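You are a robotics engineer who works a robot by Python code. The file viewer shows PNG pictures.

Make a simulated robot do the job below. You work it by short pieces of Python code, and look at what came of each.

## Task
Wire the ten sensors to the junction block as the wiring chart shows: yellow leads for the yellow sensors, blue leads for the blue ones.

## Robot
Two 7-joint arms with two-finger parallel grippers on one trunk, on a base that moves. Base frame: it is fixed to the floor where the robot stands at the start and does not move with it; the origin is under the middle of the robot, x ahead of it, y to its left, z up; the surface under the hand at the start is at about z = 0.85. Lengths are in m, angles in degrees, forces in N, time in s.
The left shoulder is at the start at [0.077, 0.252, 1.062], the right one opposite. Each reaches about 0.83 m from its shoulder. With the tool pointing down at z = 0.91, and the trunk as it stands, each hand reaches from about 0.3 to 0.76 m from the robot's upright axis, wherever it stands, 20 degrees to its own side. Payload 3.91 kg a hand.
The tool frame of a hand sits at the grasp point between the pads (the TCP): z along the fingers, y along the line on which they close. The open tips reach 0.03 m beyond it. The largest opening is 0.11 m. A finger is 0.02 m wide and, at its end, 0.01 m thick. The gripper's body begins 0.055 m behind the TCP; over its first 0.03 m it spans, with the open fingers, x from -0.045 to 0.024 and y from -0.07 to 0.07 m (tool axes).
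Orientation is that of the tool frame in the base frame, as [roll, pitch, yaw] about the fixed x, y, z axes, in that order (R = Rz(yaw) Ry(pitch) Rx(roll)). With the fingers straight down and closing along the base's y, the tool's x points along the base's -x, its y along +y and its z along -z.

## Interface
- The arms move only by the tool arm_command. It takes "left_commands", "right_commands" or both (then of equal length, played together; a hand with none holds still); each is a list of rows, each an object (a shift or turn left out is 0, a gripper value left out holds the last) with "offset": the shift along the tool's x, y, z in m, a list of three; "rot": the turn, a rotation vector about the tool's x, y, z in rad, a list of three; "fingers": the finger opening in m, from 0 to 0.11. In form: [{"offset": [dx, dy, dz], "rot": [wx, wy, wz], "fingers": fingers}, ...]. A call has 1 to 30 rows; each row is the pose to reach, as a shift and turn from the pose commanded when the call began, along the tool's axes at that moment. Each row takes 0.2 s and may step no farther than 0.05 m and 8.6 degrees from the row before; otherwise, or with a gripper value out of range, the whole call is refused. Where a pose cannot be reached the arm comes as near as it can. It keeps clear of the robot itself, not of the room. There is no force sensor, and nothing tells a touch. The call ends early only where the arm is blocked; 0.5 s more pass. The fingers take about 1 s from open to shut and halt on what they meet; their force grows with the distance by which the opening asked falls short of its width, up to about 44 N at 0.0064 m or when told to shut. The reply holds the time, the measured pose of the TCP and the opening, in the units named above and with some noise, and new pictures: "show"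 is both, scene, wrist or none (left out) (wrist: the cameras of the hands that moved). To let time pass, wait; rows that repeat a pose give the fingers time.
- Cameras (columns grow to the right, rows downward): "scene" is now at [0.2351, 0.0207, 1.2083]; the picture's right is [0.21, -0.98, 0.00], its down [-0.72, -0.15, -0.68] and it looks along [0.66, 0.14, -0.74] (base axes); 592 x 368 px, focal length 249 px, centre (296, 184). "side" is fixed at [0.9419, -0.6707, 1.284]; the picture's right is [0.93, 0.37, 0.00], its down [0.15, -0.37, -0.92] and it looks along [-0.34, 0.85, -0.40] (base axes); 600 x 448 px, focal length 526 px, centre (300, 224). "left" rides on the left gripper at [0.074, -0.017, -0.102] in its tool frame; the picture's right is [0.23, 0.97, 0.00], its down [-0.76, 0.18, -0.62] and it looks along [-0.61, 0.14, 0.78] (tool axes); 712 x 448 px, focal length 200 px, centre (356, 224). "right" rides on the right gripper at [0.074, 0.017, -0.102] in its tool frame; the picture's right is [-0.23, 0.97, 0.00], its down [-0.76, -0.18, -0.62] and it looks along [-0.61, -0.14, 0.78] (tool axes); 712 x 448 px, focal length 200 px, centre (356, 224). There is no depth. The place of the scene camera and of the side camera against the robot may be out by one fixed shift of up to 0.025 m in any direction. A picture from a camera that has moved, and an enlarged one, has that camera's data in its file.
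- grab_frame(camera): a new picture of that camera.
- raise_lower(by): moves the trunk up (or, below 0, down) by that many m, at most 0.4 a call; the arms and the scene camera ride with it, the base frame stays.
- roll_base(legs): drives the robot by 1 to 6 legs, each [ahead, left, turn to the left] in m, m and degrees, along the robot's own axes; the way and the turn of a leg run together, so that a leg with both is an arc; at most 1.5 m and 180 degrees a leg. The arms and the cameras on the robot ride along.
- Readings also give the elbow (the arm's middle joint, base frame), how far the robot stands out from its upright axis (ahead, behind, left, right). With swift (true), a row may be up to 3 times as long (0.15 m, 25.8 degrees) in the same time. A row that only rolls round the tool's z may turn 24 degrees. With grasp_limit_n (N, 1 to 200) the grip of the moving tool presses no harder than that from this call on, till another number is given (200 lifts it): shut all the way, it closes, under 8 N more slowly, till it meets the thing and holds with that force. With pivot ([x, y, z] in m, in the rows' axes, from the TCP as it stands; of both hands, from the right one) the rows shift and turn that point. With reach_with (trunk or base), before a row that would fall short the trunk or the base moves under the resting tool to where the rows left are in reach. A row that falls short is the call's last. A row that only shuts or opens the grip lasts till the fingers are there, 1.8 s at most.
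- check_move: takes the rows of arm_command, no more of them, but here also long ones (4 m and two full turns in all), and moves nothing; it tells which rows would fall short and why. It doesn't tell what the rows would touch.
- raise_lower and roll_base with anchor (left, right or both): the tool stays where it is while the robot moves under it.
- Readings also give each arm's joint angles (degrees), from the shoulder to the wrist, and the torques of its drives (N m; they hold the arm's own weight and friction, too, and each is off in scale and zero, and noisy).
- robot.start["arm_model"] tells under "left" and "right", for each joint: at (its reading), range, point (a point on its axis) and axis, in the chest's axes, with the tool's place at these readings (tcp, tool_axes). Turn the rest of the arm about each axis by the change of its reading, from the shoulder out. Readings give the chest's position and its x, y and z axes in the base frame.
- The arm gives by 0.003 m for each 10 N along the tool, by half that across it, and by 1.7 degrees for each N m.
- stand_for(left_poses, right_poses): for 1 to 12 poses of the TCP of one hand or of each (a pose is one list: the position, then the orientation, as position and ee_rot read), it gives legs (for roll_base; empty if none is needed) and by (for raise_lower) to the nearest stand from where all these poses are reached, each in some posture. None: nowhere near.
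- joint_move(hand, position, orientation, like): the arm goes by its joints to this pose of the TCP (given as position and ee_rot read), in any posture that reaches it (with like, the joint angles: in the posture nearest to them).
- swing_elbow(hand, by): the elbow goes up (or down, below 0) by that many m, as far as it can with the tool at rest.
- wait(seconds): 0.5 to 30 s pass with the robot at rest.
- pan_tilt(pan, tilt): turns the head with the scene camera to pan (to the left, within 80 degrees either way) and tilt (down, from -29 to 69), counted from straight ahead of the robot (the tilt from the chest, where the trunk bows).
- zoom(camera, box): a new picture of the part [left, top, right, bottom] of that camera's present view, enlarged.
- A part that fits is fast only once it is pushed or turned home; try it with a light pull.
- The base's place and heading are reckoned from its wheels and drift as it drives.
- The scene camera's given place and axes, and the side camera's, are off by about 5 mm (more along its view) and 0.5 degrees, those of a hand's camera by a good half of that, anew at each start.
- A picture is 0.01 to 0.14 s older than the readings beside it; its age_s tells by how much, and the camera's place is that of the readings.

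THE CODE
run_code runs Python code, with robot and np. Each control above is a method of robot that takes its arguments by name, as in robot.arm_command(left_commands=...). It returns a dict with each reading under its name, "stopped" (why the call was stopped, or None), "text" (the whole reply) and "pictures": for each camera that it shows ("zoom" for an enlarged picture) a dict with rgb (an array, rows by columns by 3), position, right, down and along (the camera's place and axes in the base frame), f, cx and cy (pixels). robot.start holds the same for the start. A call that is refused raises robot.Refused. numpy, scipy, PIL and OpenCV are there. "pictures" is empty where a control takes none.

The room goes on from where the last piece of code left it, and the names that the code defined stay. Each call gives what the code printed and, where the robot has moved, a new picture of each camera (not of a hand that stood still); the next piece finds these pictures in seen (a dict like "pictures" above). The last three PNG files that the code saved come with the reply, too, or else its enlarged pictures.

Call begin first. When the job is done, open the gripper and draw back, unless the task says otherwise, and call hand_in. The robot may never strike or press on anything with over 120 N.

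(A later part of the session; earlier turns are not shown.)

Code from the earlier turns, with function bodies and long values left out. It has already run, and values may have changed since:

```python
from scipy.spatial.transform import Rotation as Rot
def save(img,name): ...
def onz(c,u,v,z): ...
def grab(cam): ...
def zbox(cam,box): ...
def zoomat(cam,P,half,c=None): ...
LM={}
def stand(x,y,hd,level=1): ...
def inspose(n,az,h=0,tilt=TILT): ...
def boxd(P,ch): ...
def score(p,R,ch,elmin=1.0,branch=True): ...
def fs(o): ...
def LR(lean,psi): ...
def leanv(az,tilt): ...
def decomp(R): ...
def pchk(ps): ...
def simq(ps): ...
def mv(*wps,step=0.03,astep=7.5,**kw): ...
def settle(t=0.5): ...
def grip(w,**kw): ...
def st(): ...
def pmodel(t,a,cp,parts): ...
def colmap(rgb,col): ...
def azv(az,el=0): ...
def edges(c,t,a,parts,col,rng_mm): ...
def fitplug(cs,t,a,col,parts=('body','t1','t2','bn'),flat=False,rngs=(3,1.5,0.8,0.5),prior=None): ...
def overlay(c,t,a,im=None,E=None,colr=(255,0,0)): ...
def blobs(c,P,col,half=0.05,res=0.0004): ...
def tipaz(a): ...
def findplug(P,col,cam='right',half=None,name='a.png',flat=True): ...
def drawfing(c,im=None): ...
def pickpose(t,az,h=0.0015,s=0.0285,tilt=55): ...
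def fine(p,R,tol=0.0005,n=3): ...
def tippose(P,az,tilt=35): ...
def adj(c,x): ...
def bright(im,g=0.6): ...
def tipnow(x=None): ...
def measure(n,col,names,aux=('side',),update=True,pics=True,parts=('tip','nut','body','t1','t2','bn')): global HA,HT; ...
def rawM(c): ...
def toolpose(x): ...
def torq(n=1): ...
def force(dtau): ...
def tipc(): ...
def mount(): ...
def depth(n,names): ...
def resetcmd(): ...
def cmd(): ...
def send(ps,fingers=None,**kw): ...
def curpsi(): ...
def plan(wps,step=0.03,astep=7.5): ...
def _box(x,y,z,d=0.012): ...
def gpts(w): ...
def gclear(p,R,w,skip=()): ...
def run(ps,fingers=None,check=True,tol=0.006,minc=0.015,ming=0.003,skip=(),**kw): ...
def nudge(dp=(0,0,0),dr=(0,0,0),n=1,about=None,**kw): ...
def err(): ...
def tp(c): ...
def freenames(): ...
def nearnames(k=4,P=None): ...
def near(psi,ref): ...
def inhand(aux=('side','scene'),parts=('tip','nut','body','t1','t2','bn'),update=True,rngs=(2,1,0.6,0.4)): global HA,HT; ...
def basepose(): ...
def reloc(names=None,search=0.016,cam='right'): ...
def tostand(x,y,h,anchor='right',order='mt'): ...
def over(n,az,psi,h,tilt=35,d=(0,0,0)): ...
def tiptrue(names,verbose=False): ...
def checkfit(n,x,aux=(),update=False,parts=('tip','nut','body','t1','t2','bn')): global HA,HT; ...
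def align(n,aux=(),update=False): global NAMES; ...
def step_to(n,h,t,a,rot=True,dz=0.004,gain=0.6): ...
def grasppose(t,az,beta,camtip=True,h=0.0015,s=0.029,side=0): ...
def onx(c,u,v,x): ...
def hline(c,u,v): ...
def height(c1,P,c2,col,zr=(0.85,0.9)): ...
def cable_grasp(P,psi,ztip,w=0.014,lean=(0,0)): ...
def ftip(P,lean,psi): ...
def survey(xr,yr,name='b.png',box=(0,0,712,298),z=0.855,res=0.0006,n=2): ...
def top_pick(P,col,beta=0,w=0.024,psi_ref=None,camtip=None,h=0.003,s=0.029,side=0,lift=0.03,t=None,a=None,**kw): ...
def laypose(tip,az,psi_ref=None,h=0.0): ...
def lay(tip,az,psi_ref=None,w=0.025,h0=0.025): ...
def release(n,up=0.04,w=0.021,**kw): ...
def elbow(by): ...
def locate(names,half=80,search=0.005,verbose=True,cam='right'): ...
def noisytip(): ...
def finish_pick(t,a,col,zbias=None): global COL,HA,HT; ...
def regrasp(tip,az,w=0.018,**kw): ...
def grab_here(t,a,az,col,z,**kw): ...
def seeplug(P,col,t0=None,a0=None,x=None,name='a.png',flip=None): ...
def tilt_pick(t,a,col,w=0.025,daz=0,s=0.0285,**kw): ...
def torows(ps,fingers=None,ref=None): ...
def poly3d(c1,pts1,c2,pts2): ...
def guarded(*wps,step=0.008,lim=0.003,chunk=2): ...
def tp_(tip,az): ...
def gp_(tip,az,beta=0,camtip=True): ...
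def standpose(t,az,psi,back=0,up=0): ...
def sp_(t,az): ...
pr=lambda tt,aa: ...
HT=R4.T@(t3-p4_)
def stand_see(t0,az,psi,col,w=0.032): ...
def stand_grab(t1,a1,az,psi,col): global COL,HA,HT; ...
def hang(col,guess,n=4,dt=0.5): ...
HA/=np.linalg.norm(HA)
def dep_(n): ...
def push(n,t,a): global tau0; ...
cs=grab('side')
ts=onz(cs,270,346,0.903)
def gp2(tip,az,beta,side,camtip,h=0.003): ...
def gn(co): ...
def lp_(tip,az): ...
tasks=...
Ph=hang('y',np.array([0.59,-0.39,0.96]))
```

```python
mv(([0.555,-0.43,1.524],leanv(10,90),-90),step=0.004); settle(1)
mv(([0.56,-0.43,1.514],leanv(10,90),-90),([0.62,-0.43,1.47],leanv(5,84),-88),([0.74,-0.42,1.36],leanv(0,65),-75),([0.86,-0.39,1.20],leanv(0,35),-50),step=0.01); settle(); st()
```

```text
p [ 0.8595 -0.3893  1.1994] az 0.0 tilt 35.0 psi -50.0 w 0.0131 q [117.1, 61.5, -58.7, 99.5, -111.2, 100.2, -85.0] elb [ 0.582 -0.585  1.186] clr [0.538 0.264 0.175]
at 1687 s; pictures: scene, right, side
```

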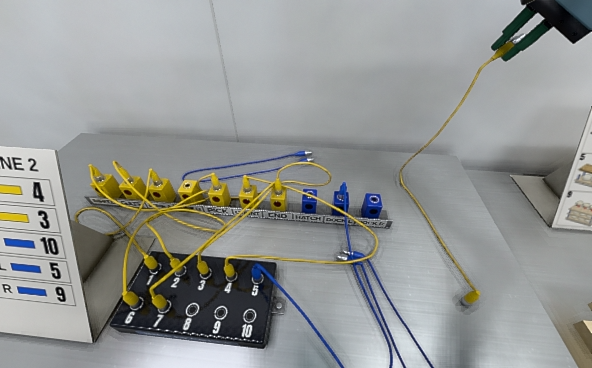

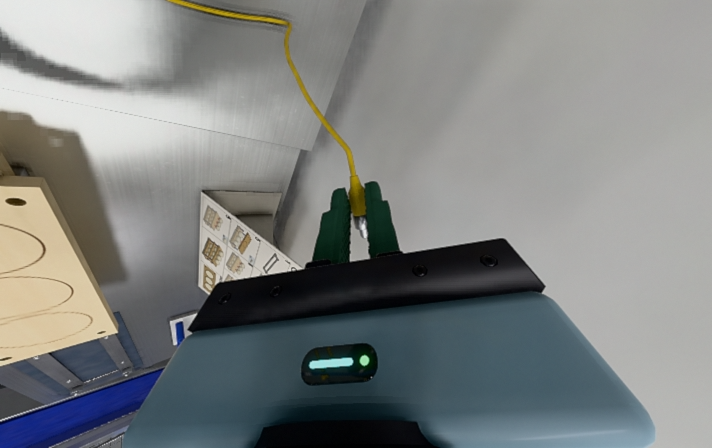

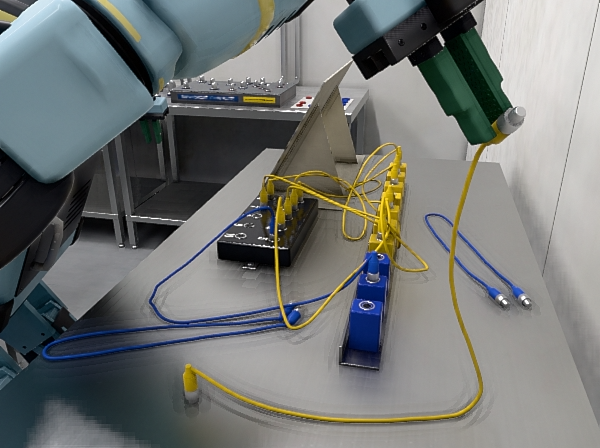

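```python
pl=laypose([0.885,-0.115],90,-265,0.10)
mv(([0.88,-0.33,1.17],leanv(0,15),-160),([0.88,-0.23,1.09],leanv(-80,12),-262),pl,step=0.012); settle(); st()
```

```text
p [ 0.8853 -0.1424  0.9877] az -109.3 tilt 21.2 psi -270.0 w 0.0131 q [116.6, -1.8, -97.5, 19.8, -94.6, 106.7, 125.1] elb [ 0.642 -0.239  1.165] clr [0.327 0.245 0.102]
at 1698 s; pictures: scene, right, side
```

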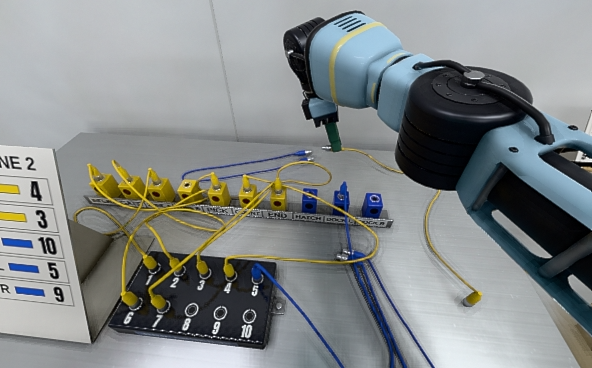

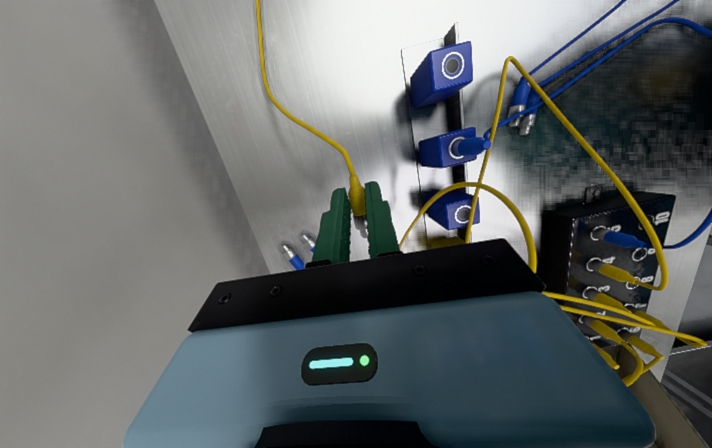

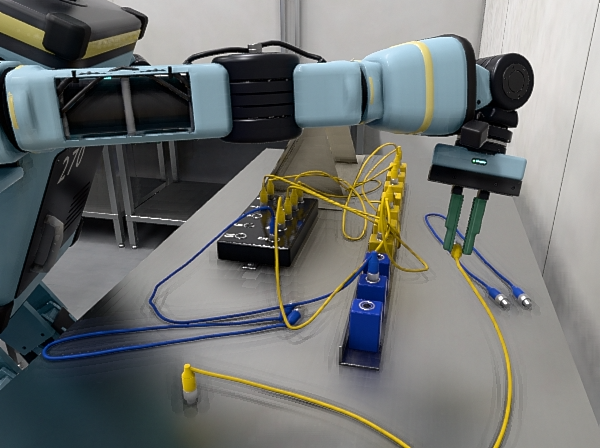

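```python
tX,aX=lay([0.885,-0.12],90,-270); st()
mv(([0.86,-0.22,1.08],leanv(0,5),-200),([0.72,-0.30,1.10],leanv(0,10),-90)); settle()
cs=grab('side'); save(bright(zbox('side',[130,250,540,448])['rgb']),'b.png')
ts=onz(cs,188,366,0.903); print(ts); ts[2]=0.849
```

```text
Traceback (most recent call last):
  File "code215", line 2, in <module>
    tX,aX=lay([0.885,-0.12],90,-270); st()
          ~~~^^^^^^^^^^^^^^^^^^^^^^^
  File "code56", line 25, in lay
    mv(laypose(tip,az,psi_ref,h0),step=0.02); mv(laypose(tip,az,psi_ref,0.0005),step=0.006); settle(); grip(w); settle(); nudge([0,0,0.05],n=3)
                                              ~~^^^^^^^^^^^^^^^^^^^^^^^^^^^^^^^^^^^^^^^^^^^
  File "code27", line 50, in mv
    def mv(*wps,step=0.03,astep=7.5,**kw): run(plan(wps,step,astep),**kw)
                                           ~~~^^^^^^^^^^^^^^^^^^^^^^^^^^^
  File "code37", line 43, in run
    if 'every row is in reach' not in t: raise RuntimeError('CHECK '+t)
                                         ^^^^^^^^^^^^^^^^^^^^^^^^^^^^^^
RuntimeError: CHECK right hand would fall short: row 4, 5 (row 4: the arm is stretched; short by 0.006 m and 0.0 degrees; the last pose is in reach with the trunk moved by -0.05 m; with reach_with the robot looks for a place from which the rows are in reach)
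at 1699 s; pictures: scene, right, side
```

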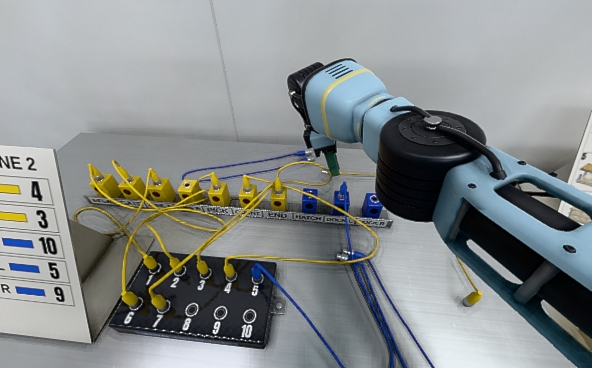

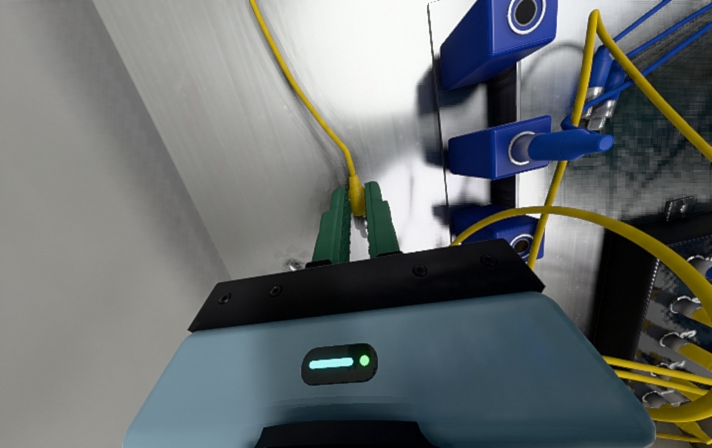

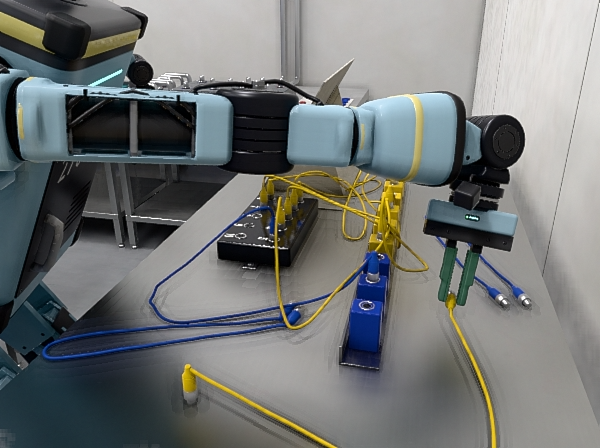

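```python
tX,aX=lay([0.865,-0.128],100,-260,h0=0.02); st()
mv(([0.86,-0.22,1.08],leanv(0,5),-200),([0.72,-0.30,1.10],leanv(0,10),-90)); settle()
cs=grab('side'); save(bright(zbox('side',[130,250,540,448])['rgb']),'b.png')
ts=onz(cs,188,366,0.903); print(ts); ts[2]=0.849
```

```text
p [ 0.8683 -0.1543  0.9389] az -99.3 tilt 21.2 psi -260.0 w 0.0254 q [112.8, 9.9, -96.2, 45.1, -97.4, 102.5, 130.0] elb [ 0.662 -0.302  1.147] clr [0.337 0.205 0.122]
[ 0.603  -0.3839  0.903 ]
at 1711 s; pictures: scene, right, side, b.png
```

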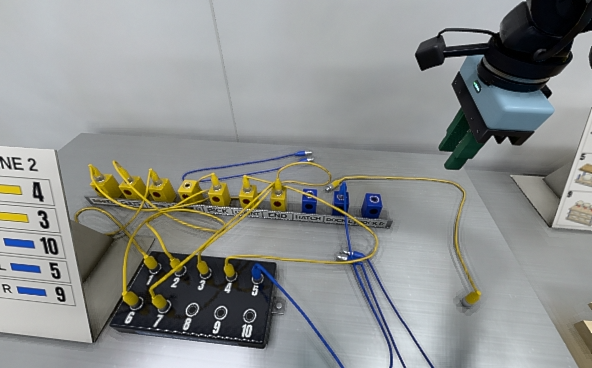

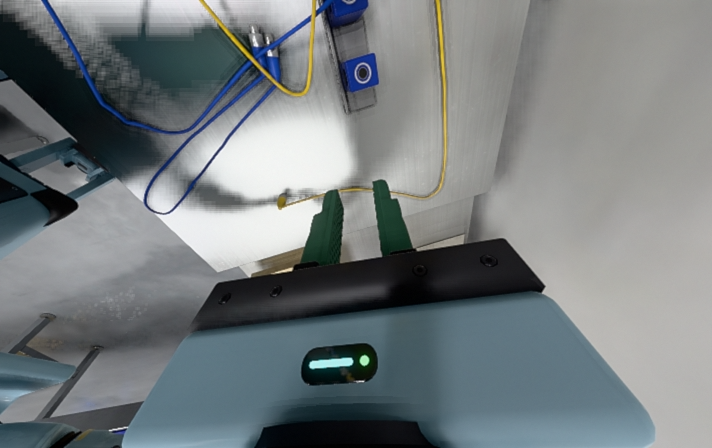

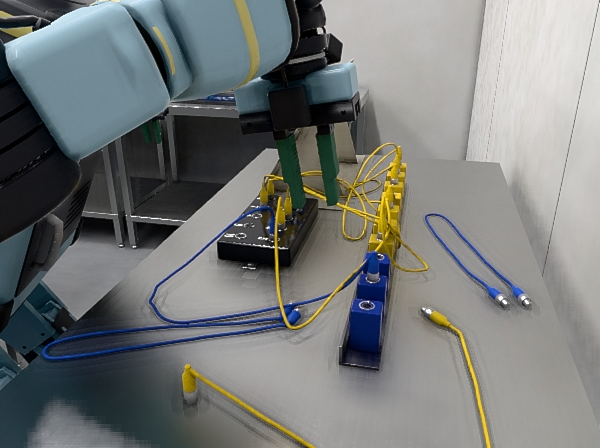

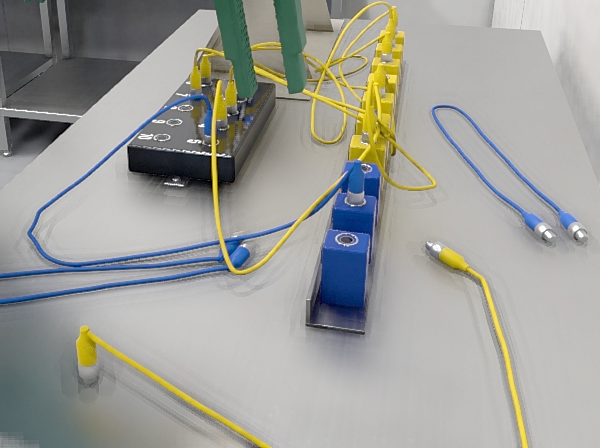

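```python
def sp2(t,az,back=0.0):
    p,l,psi=standpose(t,az,az,back); return p,LR(l,psi)
tasks={'g-30':sp2(ts,-30),'g-30b':sp2(ts,-30,0.04),'g-10':sp2(ts,-10),'g-10b':sp2(ts,-10,0.04),'g10':sp2(ts,10),'hang':(np.array([0.80,-0.33,1.57]),LR(leanv(5,88),-25)),'p8':inspose('p8',25)}
print(' '*20,list(tasks))
for s in [(0.08,-0.03,0),(0.05,0.0,0),(0.05,0.11,0),(0.03,-0.05,0),(0.05,0.05,-10),(0.1,0.05,0)]:
    ch=stand(*s); print('%-20s'%str(s),[fs(score(*v,ch)) for v in tasks.values()],[None if score(*v,ch) is None else int(score(*v,ch)[1][6]) for v in tasks.values()])
```

```text
['g-30', 'g-30b', 'g-10', 'g-10b', 'g10', 'hang', 'p8']
(0.08, -0.03, 0)     [' 1.0', ' 0.6', ' 0.9', ' 0.5', ' 1.1', ' -- ', ' 1.4'] [-85, -77, -109, -103, -139, None, -94]
(0.05, 0.0, 0)       [' 1.4', ' 1.0', ' 1.3', ' 0.9', ' 1.5', ' -- ', ' 1.6'] [-85, -87, -109, -113, -141, None, -92]
(0.05, 0.11, 0)      [' 1.7', ' 1.3', ' 1.8', ' 1.4', ' 1.0', ' -- ', ' 0.9'] [-107, -100, -131, -131, 61, None, -97]
(0.03, -0.05, 0)     [' 1.5', ' 1.1', ' 1.4', ' 1.0', ' 1.5', ' -- ', ' 1.3'] [-79, -80, -101, -104, -130, None, -103]
(0.05, 0.05, -10)    [' 1.8', ' 1.5', ' 2.0', ' 1.5', ' 1.0', ' -- ', ' 1.6'] [-96, -88, -121, -115, -150, None, -108]
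(0.1, 0.05, 0)       [' 1.0', ' 0.6', ' 1.0', ' 0.4', ' 1.0', ' -- ', ' 0.8'] [-100, -93, -117, 52, -152, None, -83]
at 1711 s; pictures: none, as the robot has not moved
```

```python
mv(([0.64,-0.33,1.08],leanv(-10,25),-30))
tostand(0.035,0.02,0,order='tm')
t1,a1=stand_see(ts,-12,-12,'y'); st()
```

```text
Traceback (most recent call last):
  File "code218", line 2, in <module>
    mv(([0.64,-0.33,1.08],leanv(-10,25),-30))
    ~~^^^^^^^^^^^^^^^^^^^^^^^^^^^^^^^^^^^^^^^
  File "code27", line 50, in mv
    def mv(*wps,step=0.03,astep=7.5,**kw): run(plan(wps,step,astep),**kw)
                                           ~~~^^^^^^^^^^^^^^^^^^^^^^^^^^^
  File "code37", line 43, in run
    if 'every row is in reach' not in t: raise RuntimeError('CHECK '+t)
                                         ^^^^^^^^^^^^^^^^^^^^^^^^^^^^^^
RuntimeError: CHECK right hand would fall short: row 10 (row 10: joint 4 at its end (1 is at the shoulder); short by 0.006 m and 3.0 degrees; the last pose is in reach with the trunk moved by -0.05 m; with reach_with the robot looks for a place from which the rows are in reach)
at 1711 s; pictures: scene, side
```

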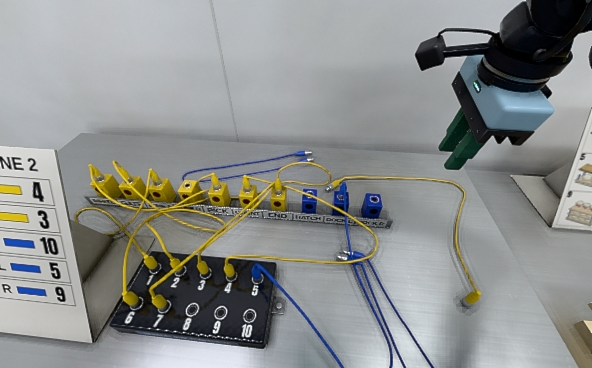

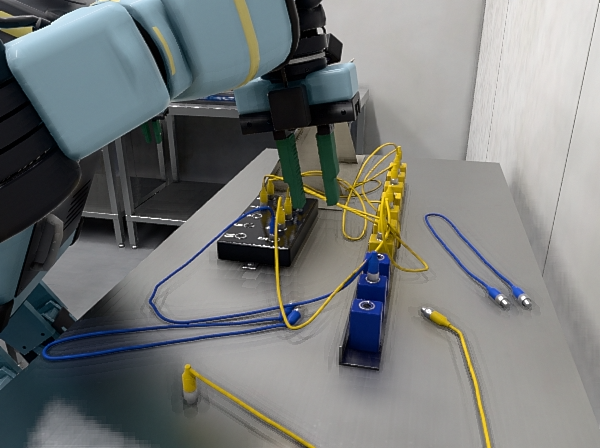

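```python
tostand(0.035,0.02,0,order='tm')
mv(([0.64,-0.34,1.06],leanv(-10,25),-30))
t1,a1=stand_see(ts,-12,-12,'y'); st()
```

```text
base [ 0.039  0.015 -0.608] None
 centroid [ 0.5952 -0.3811  0.8859] [0.0003, 0.0003]
 standing [ 0.599  -0.3822  0.8494] [ 0.0013 -0.0009  1.    ] 126 62 0.329
p [ 0.5446 -0.3727  0.9008] az -12.0 tilt 35.0 psi -12.0 w 0.0324 q [104.1, 72.6, -97.2, 118.6, -135.0, 61.6, -108.3] elb [ 0.213 -0.546  1.134] clr [0.51  0.152 0.505]
at 1727 s; pictures: scene, right, left, side, a.png
```

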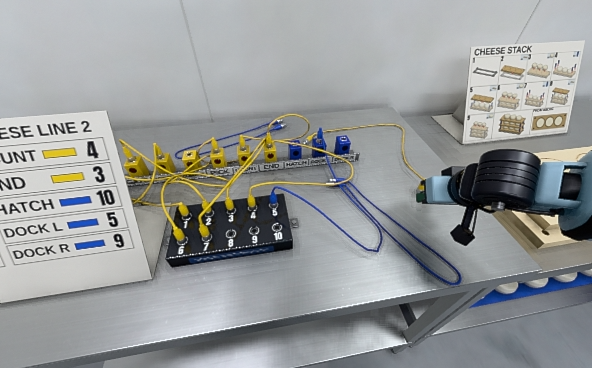

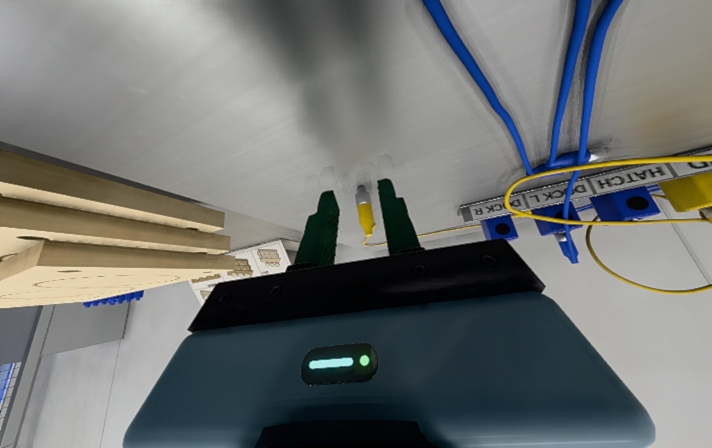

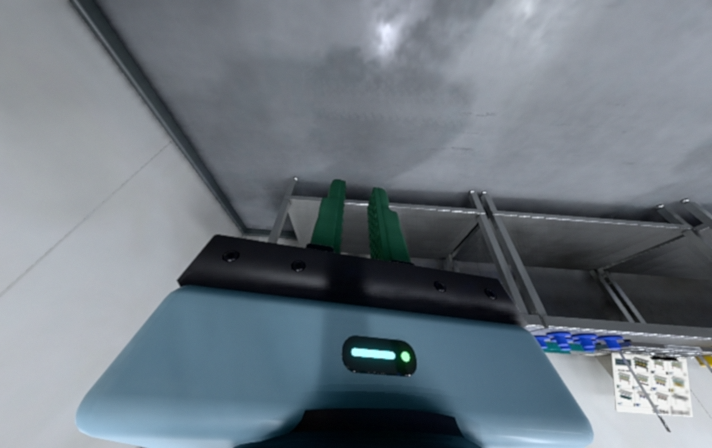

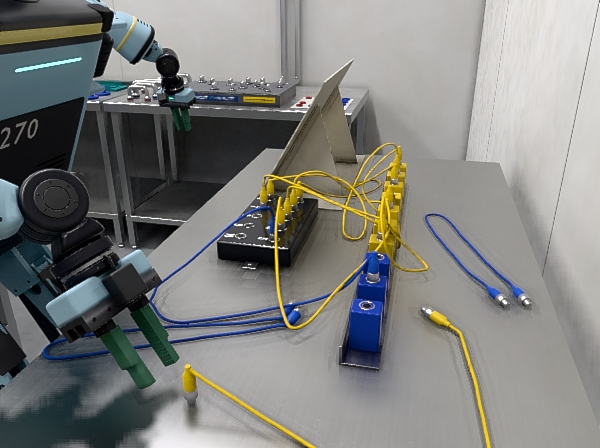

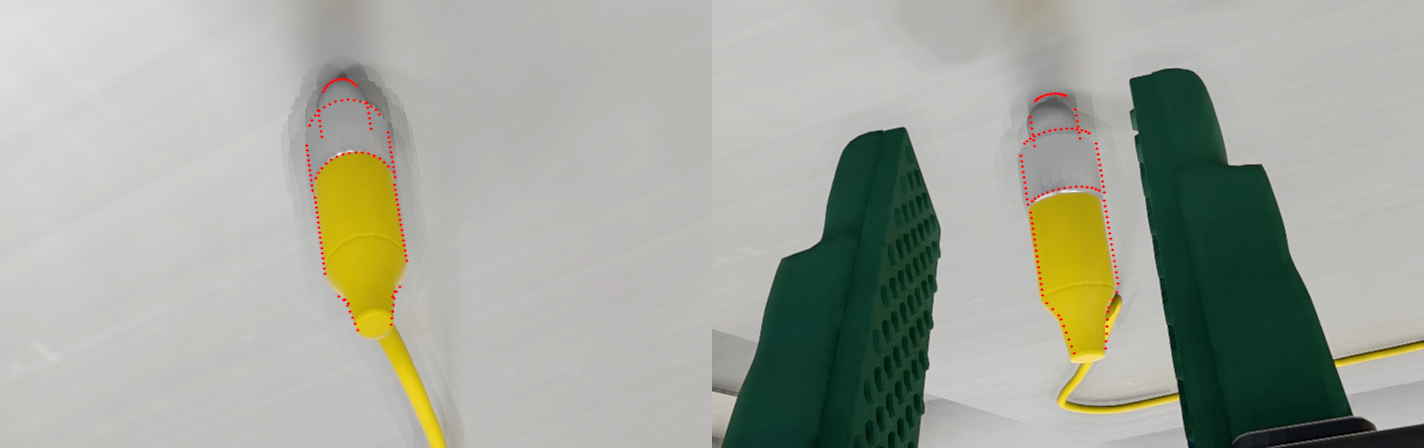

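```python
tA=t1.copy()
mv(standpose(t1,-12,-12,0.04,0.05),step=0.015)
t1,a1=stand_see(t1,-12,-12,'y'); print(tA,t1)
t1=(t1*2+tA)/3
stand_grab(t1,a1,-12,-12,'y'); st()
save(bright(zoomat('side',cmd()[0]+cmd()[1]@HT+[0,0,0.03],60)['rgb']),'b.png')
```

```text
centroid [ 0.5949 -0.3817  0.8849] [0.0002, 0.0002]
 standing [ 0.5974 -0.3824  0.8498] [ 0.0017 -0.0016  1.    ] 125 76 0.211
[ 0.599  -0.3822  0.8494] [ 0.5974 -0.3824  0.8498]
 near [ 0.5977 -0.3837  0.8495] [ 0.0041 -0.0017  1.    ] 60 50 0.094
 width 0.0131 HT [11.1771  0.3679 50.3166] [-0.5741  0.0086 -0.8187] 42 31 0.088
p [ 0.578  -0.3785  0.9365] az -12.0 tilt 35.0 psi -12.0 w 0.0131 q [107.5, 70.1, -93.5, 113.0, -127.8, 63.7, -115.1] elb [ 0.232 -0.54   1.14 ] clr [0.515 0.188 0.472]
at 1738 s; pictures: scene, right, side, a.png, b.png
```

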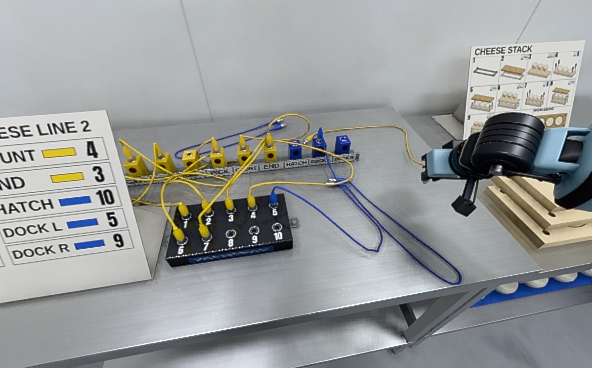

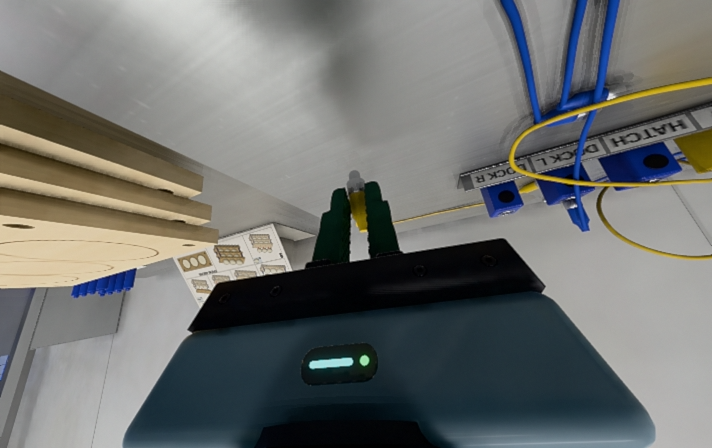

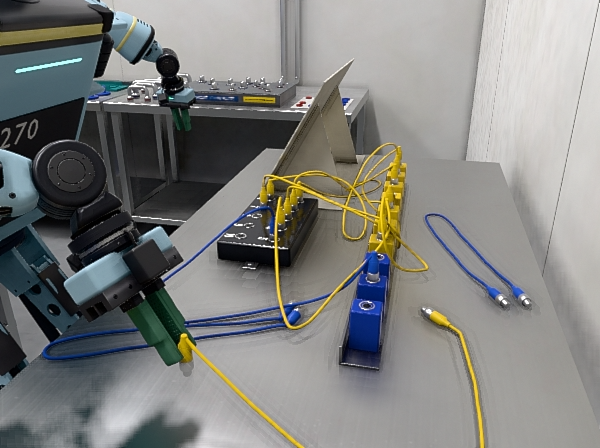

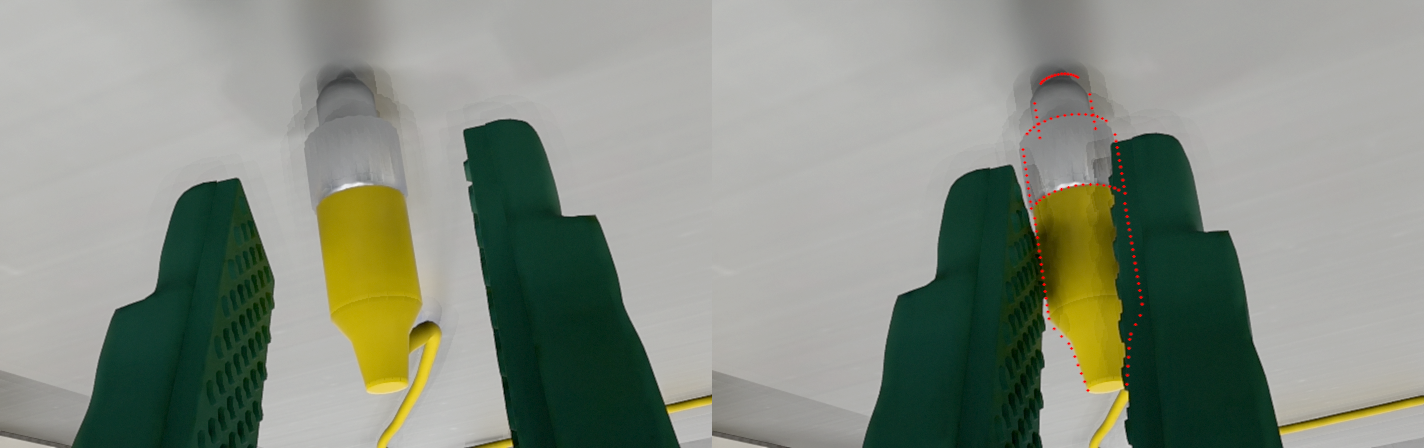

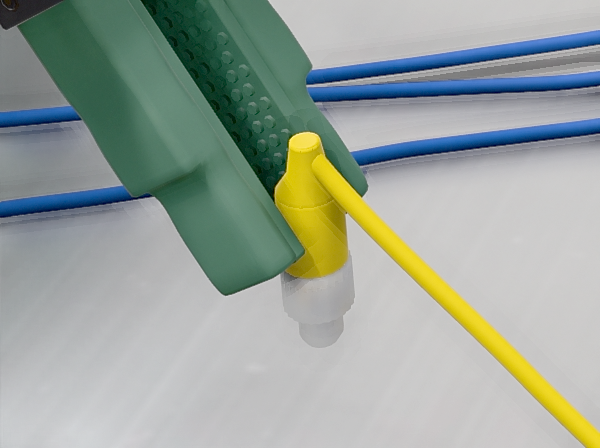

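```python
HT[1]=0.0003; HA[1]=0.0; HA/=np.linalg.norm(HA)
mv(([0.66,-0.37,1.10],leanv(-5,40),-18),([0.75,-0.35,1.25],leanv(0,60),-22),step=0.015)
tostand(0.16,-0.03,0)
mv(([0.85,-0.32,1.40],leanv(0,80),-25),([0.86,-0.32,1.48],leanv(0,88),-25),step=0.01); settle(1)
mv(([0.86,-0.33,1.58],leanv(0,94),-25),step=0.006); settle(1); st()
```

```text
base [ 0.156 -0.031 -0.508] None
p [ 0.8596 -0.3312  1.5796] az 0.0 tilt 94.0 psi -25.0 w 0.0133 q [146.4, 25.1, -66.7, 46.7, -128.2, 48.5, -130.8] elb [ 0.472 -0.397  1.344] clr [0.559 0.423 0.262]
at 1760 s; pictures: scene, right, left, side
```

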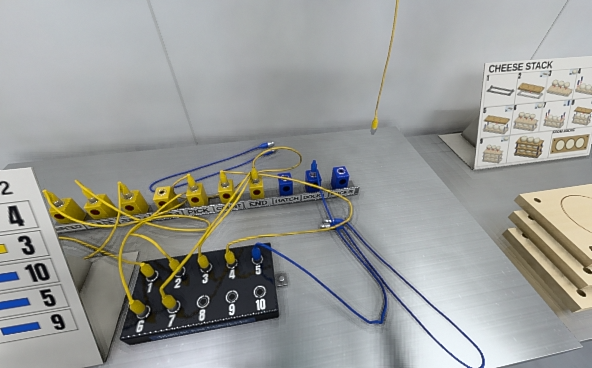

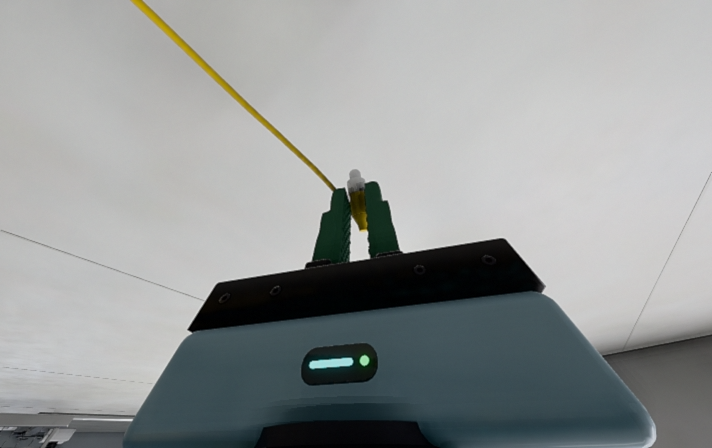

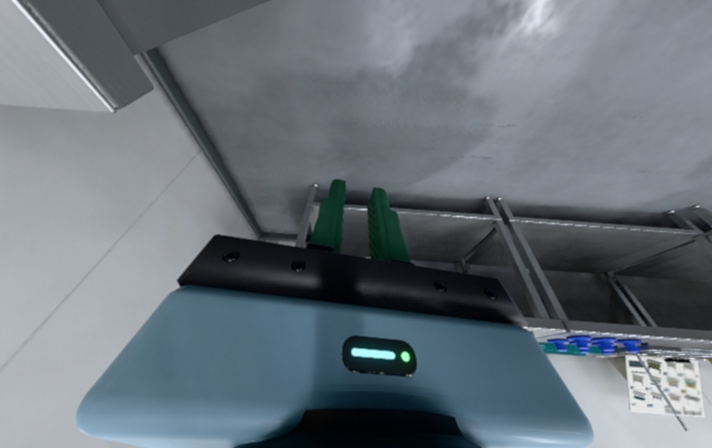

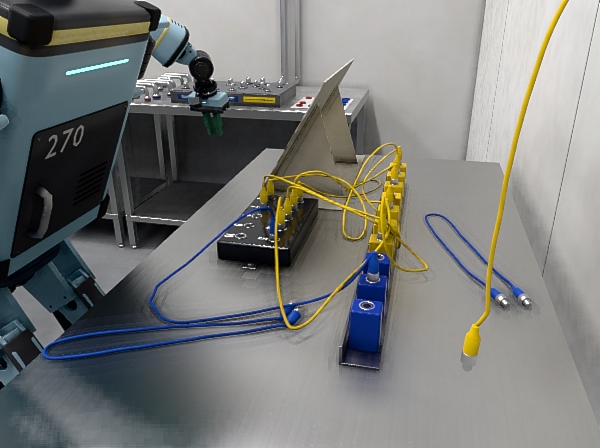

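```python
mv(([0.70,-0.335,1.57],leanv(5,90),-25),step=0.004); settle(15)
Ph=hang('y',np.array([0.71,-0.34,0.95]),n=3); print(Ph)
```

```text
[ 0.752 -0.346  0.946] [0.003, 0.003]
[ 0.749 -0.352  0.947] [0.0028, 0.0028]
[ 0.755 -0.348  0.946] [0.0028, 0.0028]
[ 0.7519 -0.3487  0.9465]
at 1791 s; pictures: scene, right, side, 3683_zoom.png, 3686_zoom.png, 3688_zoom.png
```

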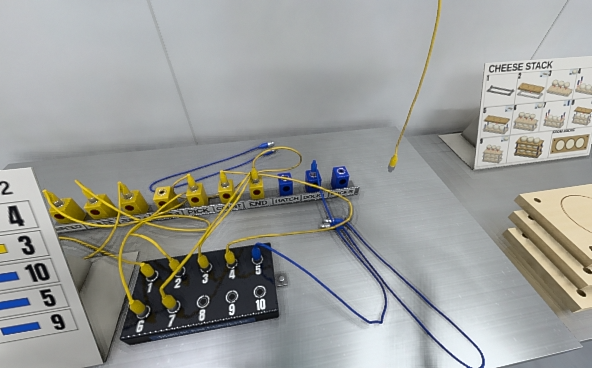

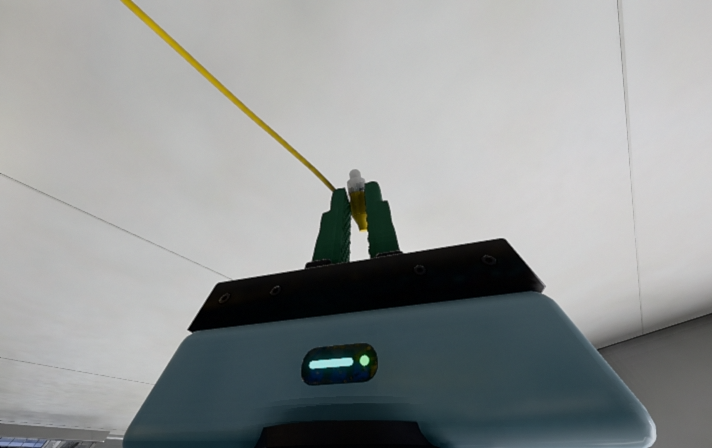

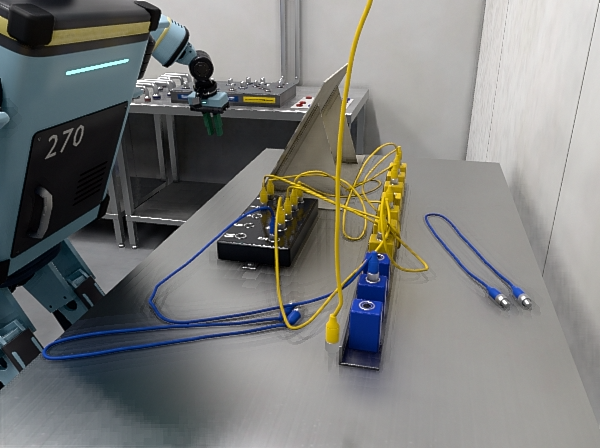

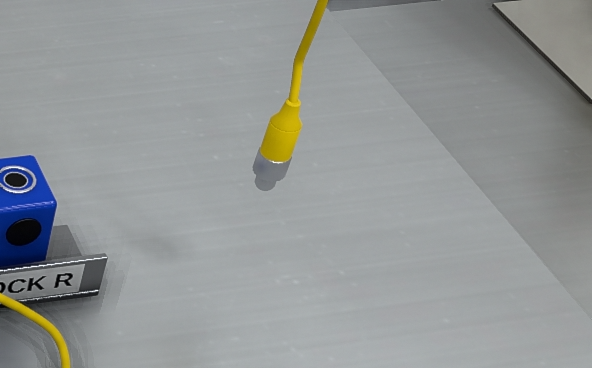

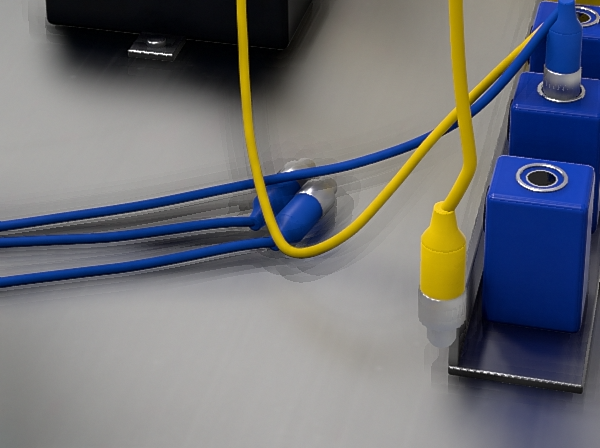

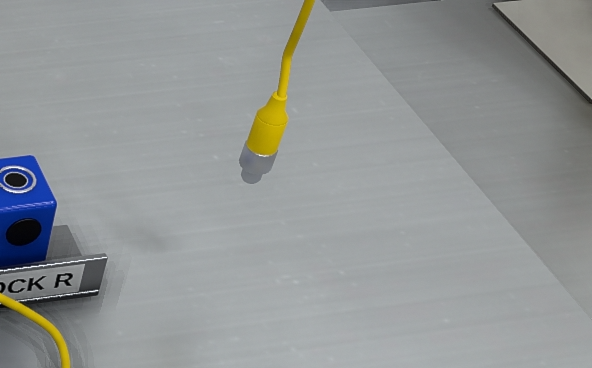

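```python
mv(([0.66,-0.33,1.513],leanv(5,90),-25),step=0.003); settle(4)
mv(([0.66,-0.33,1.50],leanv(5,90),-25),([0.63,-0.30,1.455],leanv(8,82),-24),([0.60,-0.22,1.36],leanv(12,68),-20),([0.58,-0.11,1.25],leanv(15,50),-8),step=0.008); settle(); 
save(bright(zbox('side',[200,300,400,448])['rgb']),'b.png')
tostand(0.04,0.07,0); st()
```

```text
base [ 0.043  0.069 -0.808] None
p [ 0.5803 -0.1118  1.2508] az 14.9 tilt 49.9 psi -8.1 w 0.0133 q [133.0, 47.0, -73.8, 112.9, -105.7, 81.3, -104.8] elb [ 0.328 -0.411  1.248] clr [0.333 0.329 0.499]
at 1817 s; pictures: scene, right, left, side, b.png
```

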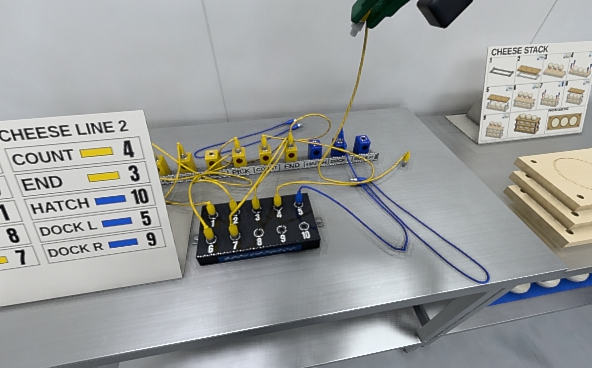

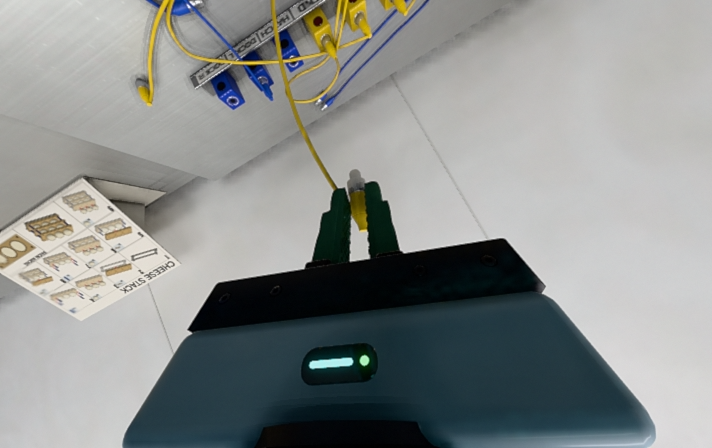

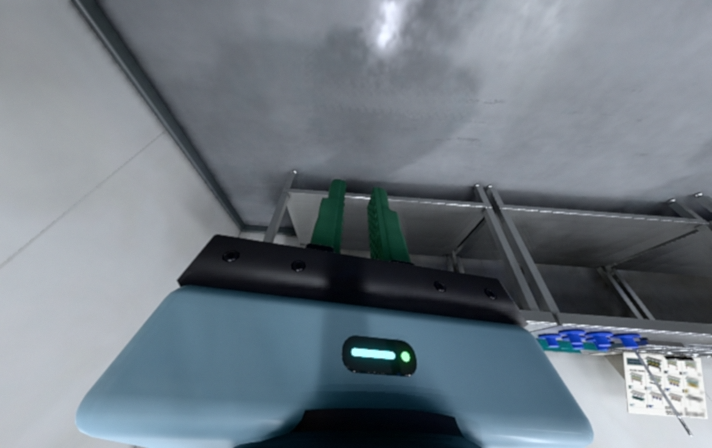

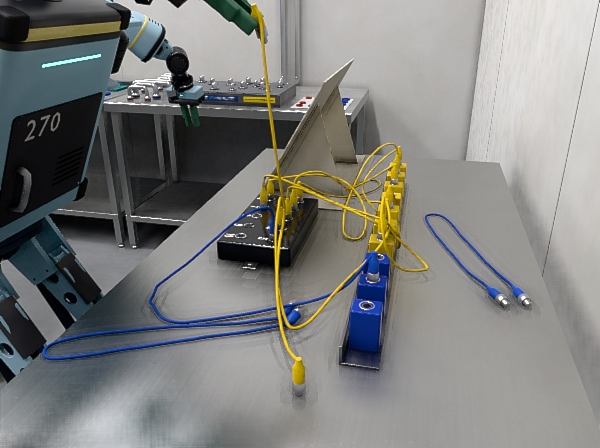

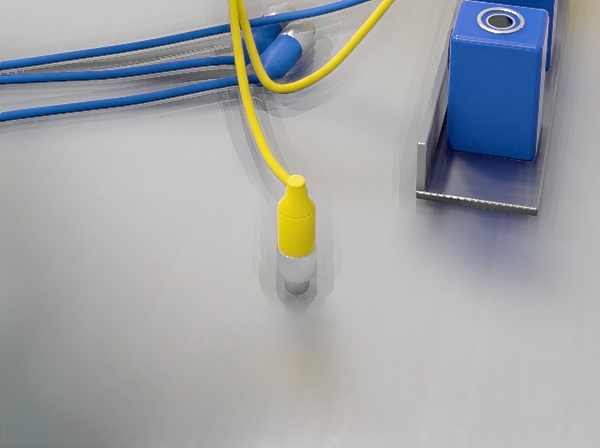

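```python
mv(([0.52,-0.05,1.17],leanv(20,38),5),over('p8',22,22,0.13),over('p8',22,22,0.05),step=0.012); settle(); 
try: reloc(['p8','p9','p10'])
except RuntimeError as e: print(e)
st()
save(bright(zoomat('right',LM['p8']+[0,0,0.02],130)['rgb'],0.7),'a.png')
save(bright(zbox('side',[180,130,340,290])['rgb']),'b.png')
```

```text
reloc ['p8', 'p9', 'p10'] [-0.2  1.4 -1.4] [0.   0.02 0.5 ] res 0.02 base [ 0.043  0.068 -0.312]
p [0.5161 0.0628 0.9826] az 22.5 tilt 35.0 psi 22.5 w 0.0133 q [115.5, 22.9, -94.6, 119.0, -125.6, 77.0, -101.4] elb [ 0.417 -0.289  1.163] clr [0.126 0.225 0.521]
at 1824 s; pictures: scene, right, side, a.png, b.png
```

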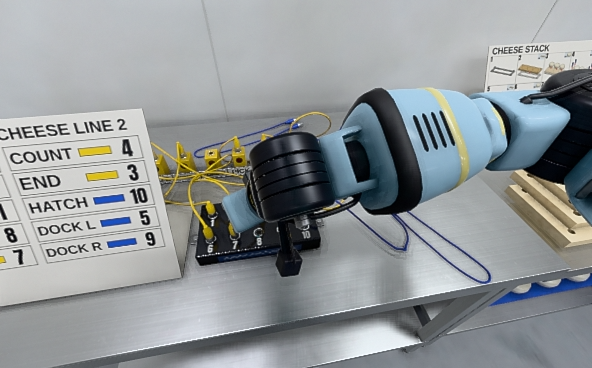

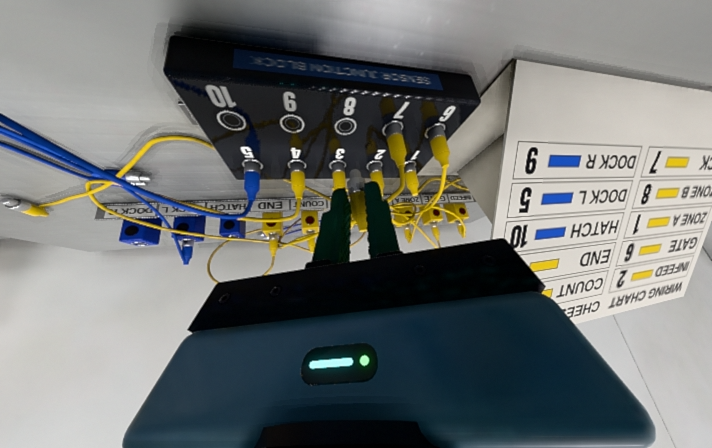

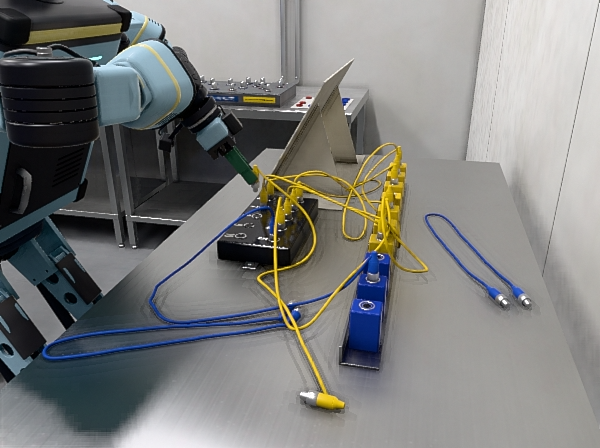

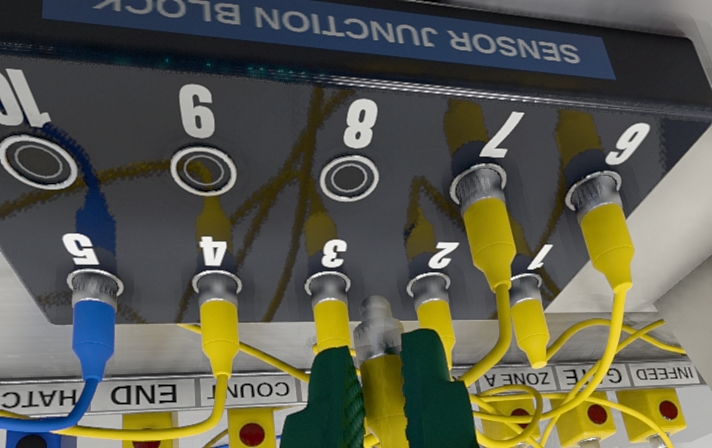

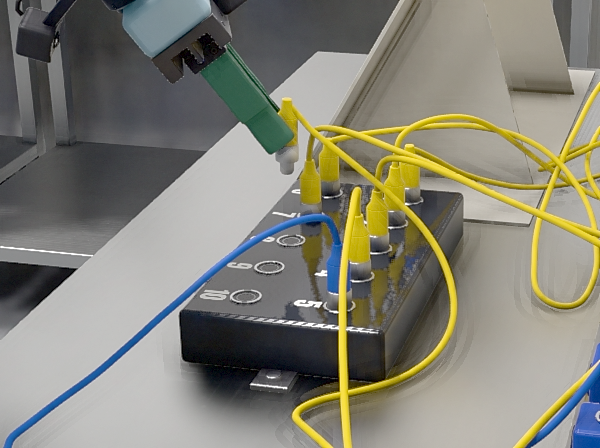

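```python
mv(over('p8',22,22,0.018),step=0.01); t,a=align('p8',aux=('side',),update=False)
```

```text
locate ['p8', 'p9', 'p10'] shift mm [-0.02  0.57 -0.89] deg [-0.   -0.    0.01] res 0.8
 fit 106 65 0.184 change mm [ 1.23  0.27 -1.15] tip-socket [ 0.4   0.18 14.82] lean [1.  0.3]
 at [-0.84 -1.05  9.04] [-0.3 -0.1] ['p8', 'p9', 'p10']
 at [-0.36  0.71  4.  ] [-0.3 -0. ] ['p8', 'p9', 'p10']
 fit 96 68 0.153 change mm [ 1.07  0.34 -1.15] tip-socket [0.72 1.05 2.85] lean [0.7 0.4]
at 1828 s; pictures: scene, right, side, m.png
```

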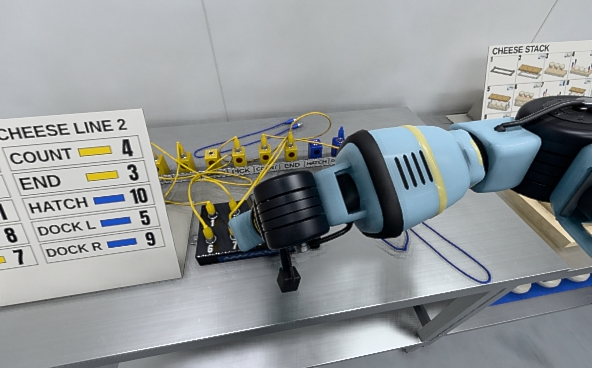

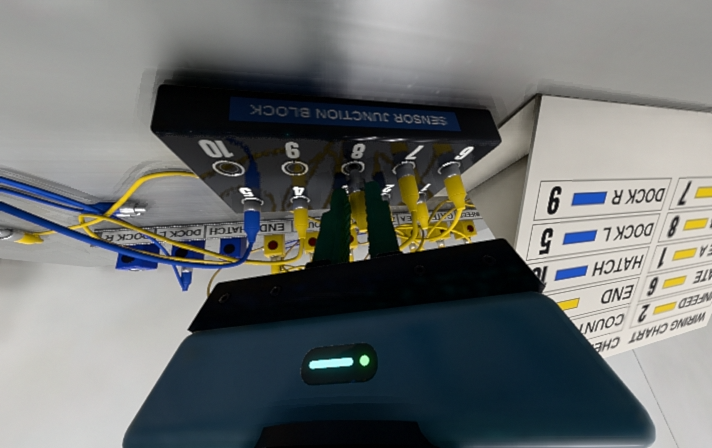

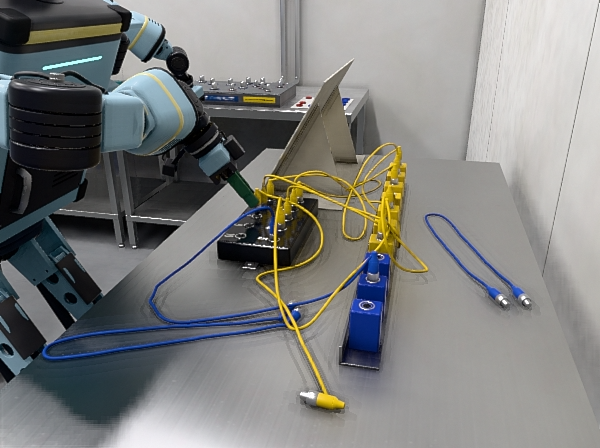

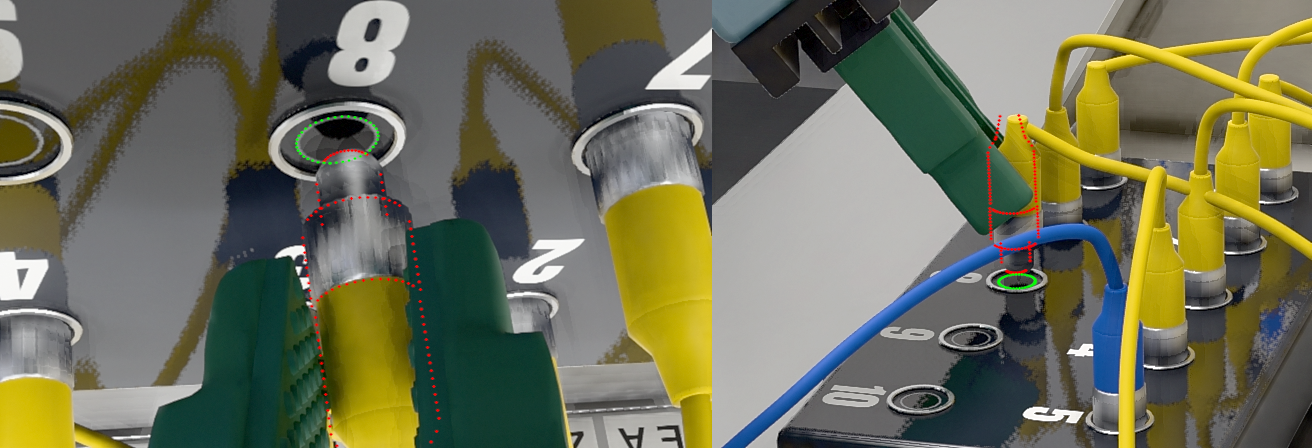

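```python
p,R=cmd(); HT=HT+R.T@np.array([0.0012,0.0005,-0.0012]); HA=R.T@(Rot.from_rotvec(np.cross([0,0,1],azv(22))*np.radians(1.2)).apply(R@HA)); HT[1]=0.0003; print(HT*1000,HA)
t,a,x,got=tiptrue(NAMES); step_to('p8',0.005,t,a,rot=True,gain=0.7); settle()
t,a,x,got=tiptrue(NAMES); print((t-LM['p8'])*1000,np.degrees(a[:2]))
t,a=checkfit('p8',x,('side',),False)
```

```text
[10.806   0.3    52.0463] [-0.5911  0.     -0.8066]
[-0.0168  0.509   5.8054] [0.3102 0.0872]
 fit 95 63 0.13 change mm [-0.24 -0.29  0.03] tip-socket [-0.26  0.22  5.83] lean [0.4 0.4]
at 1829 s; pictures: scene, side, m.png
```

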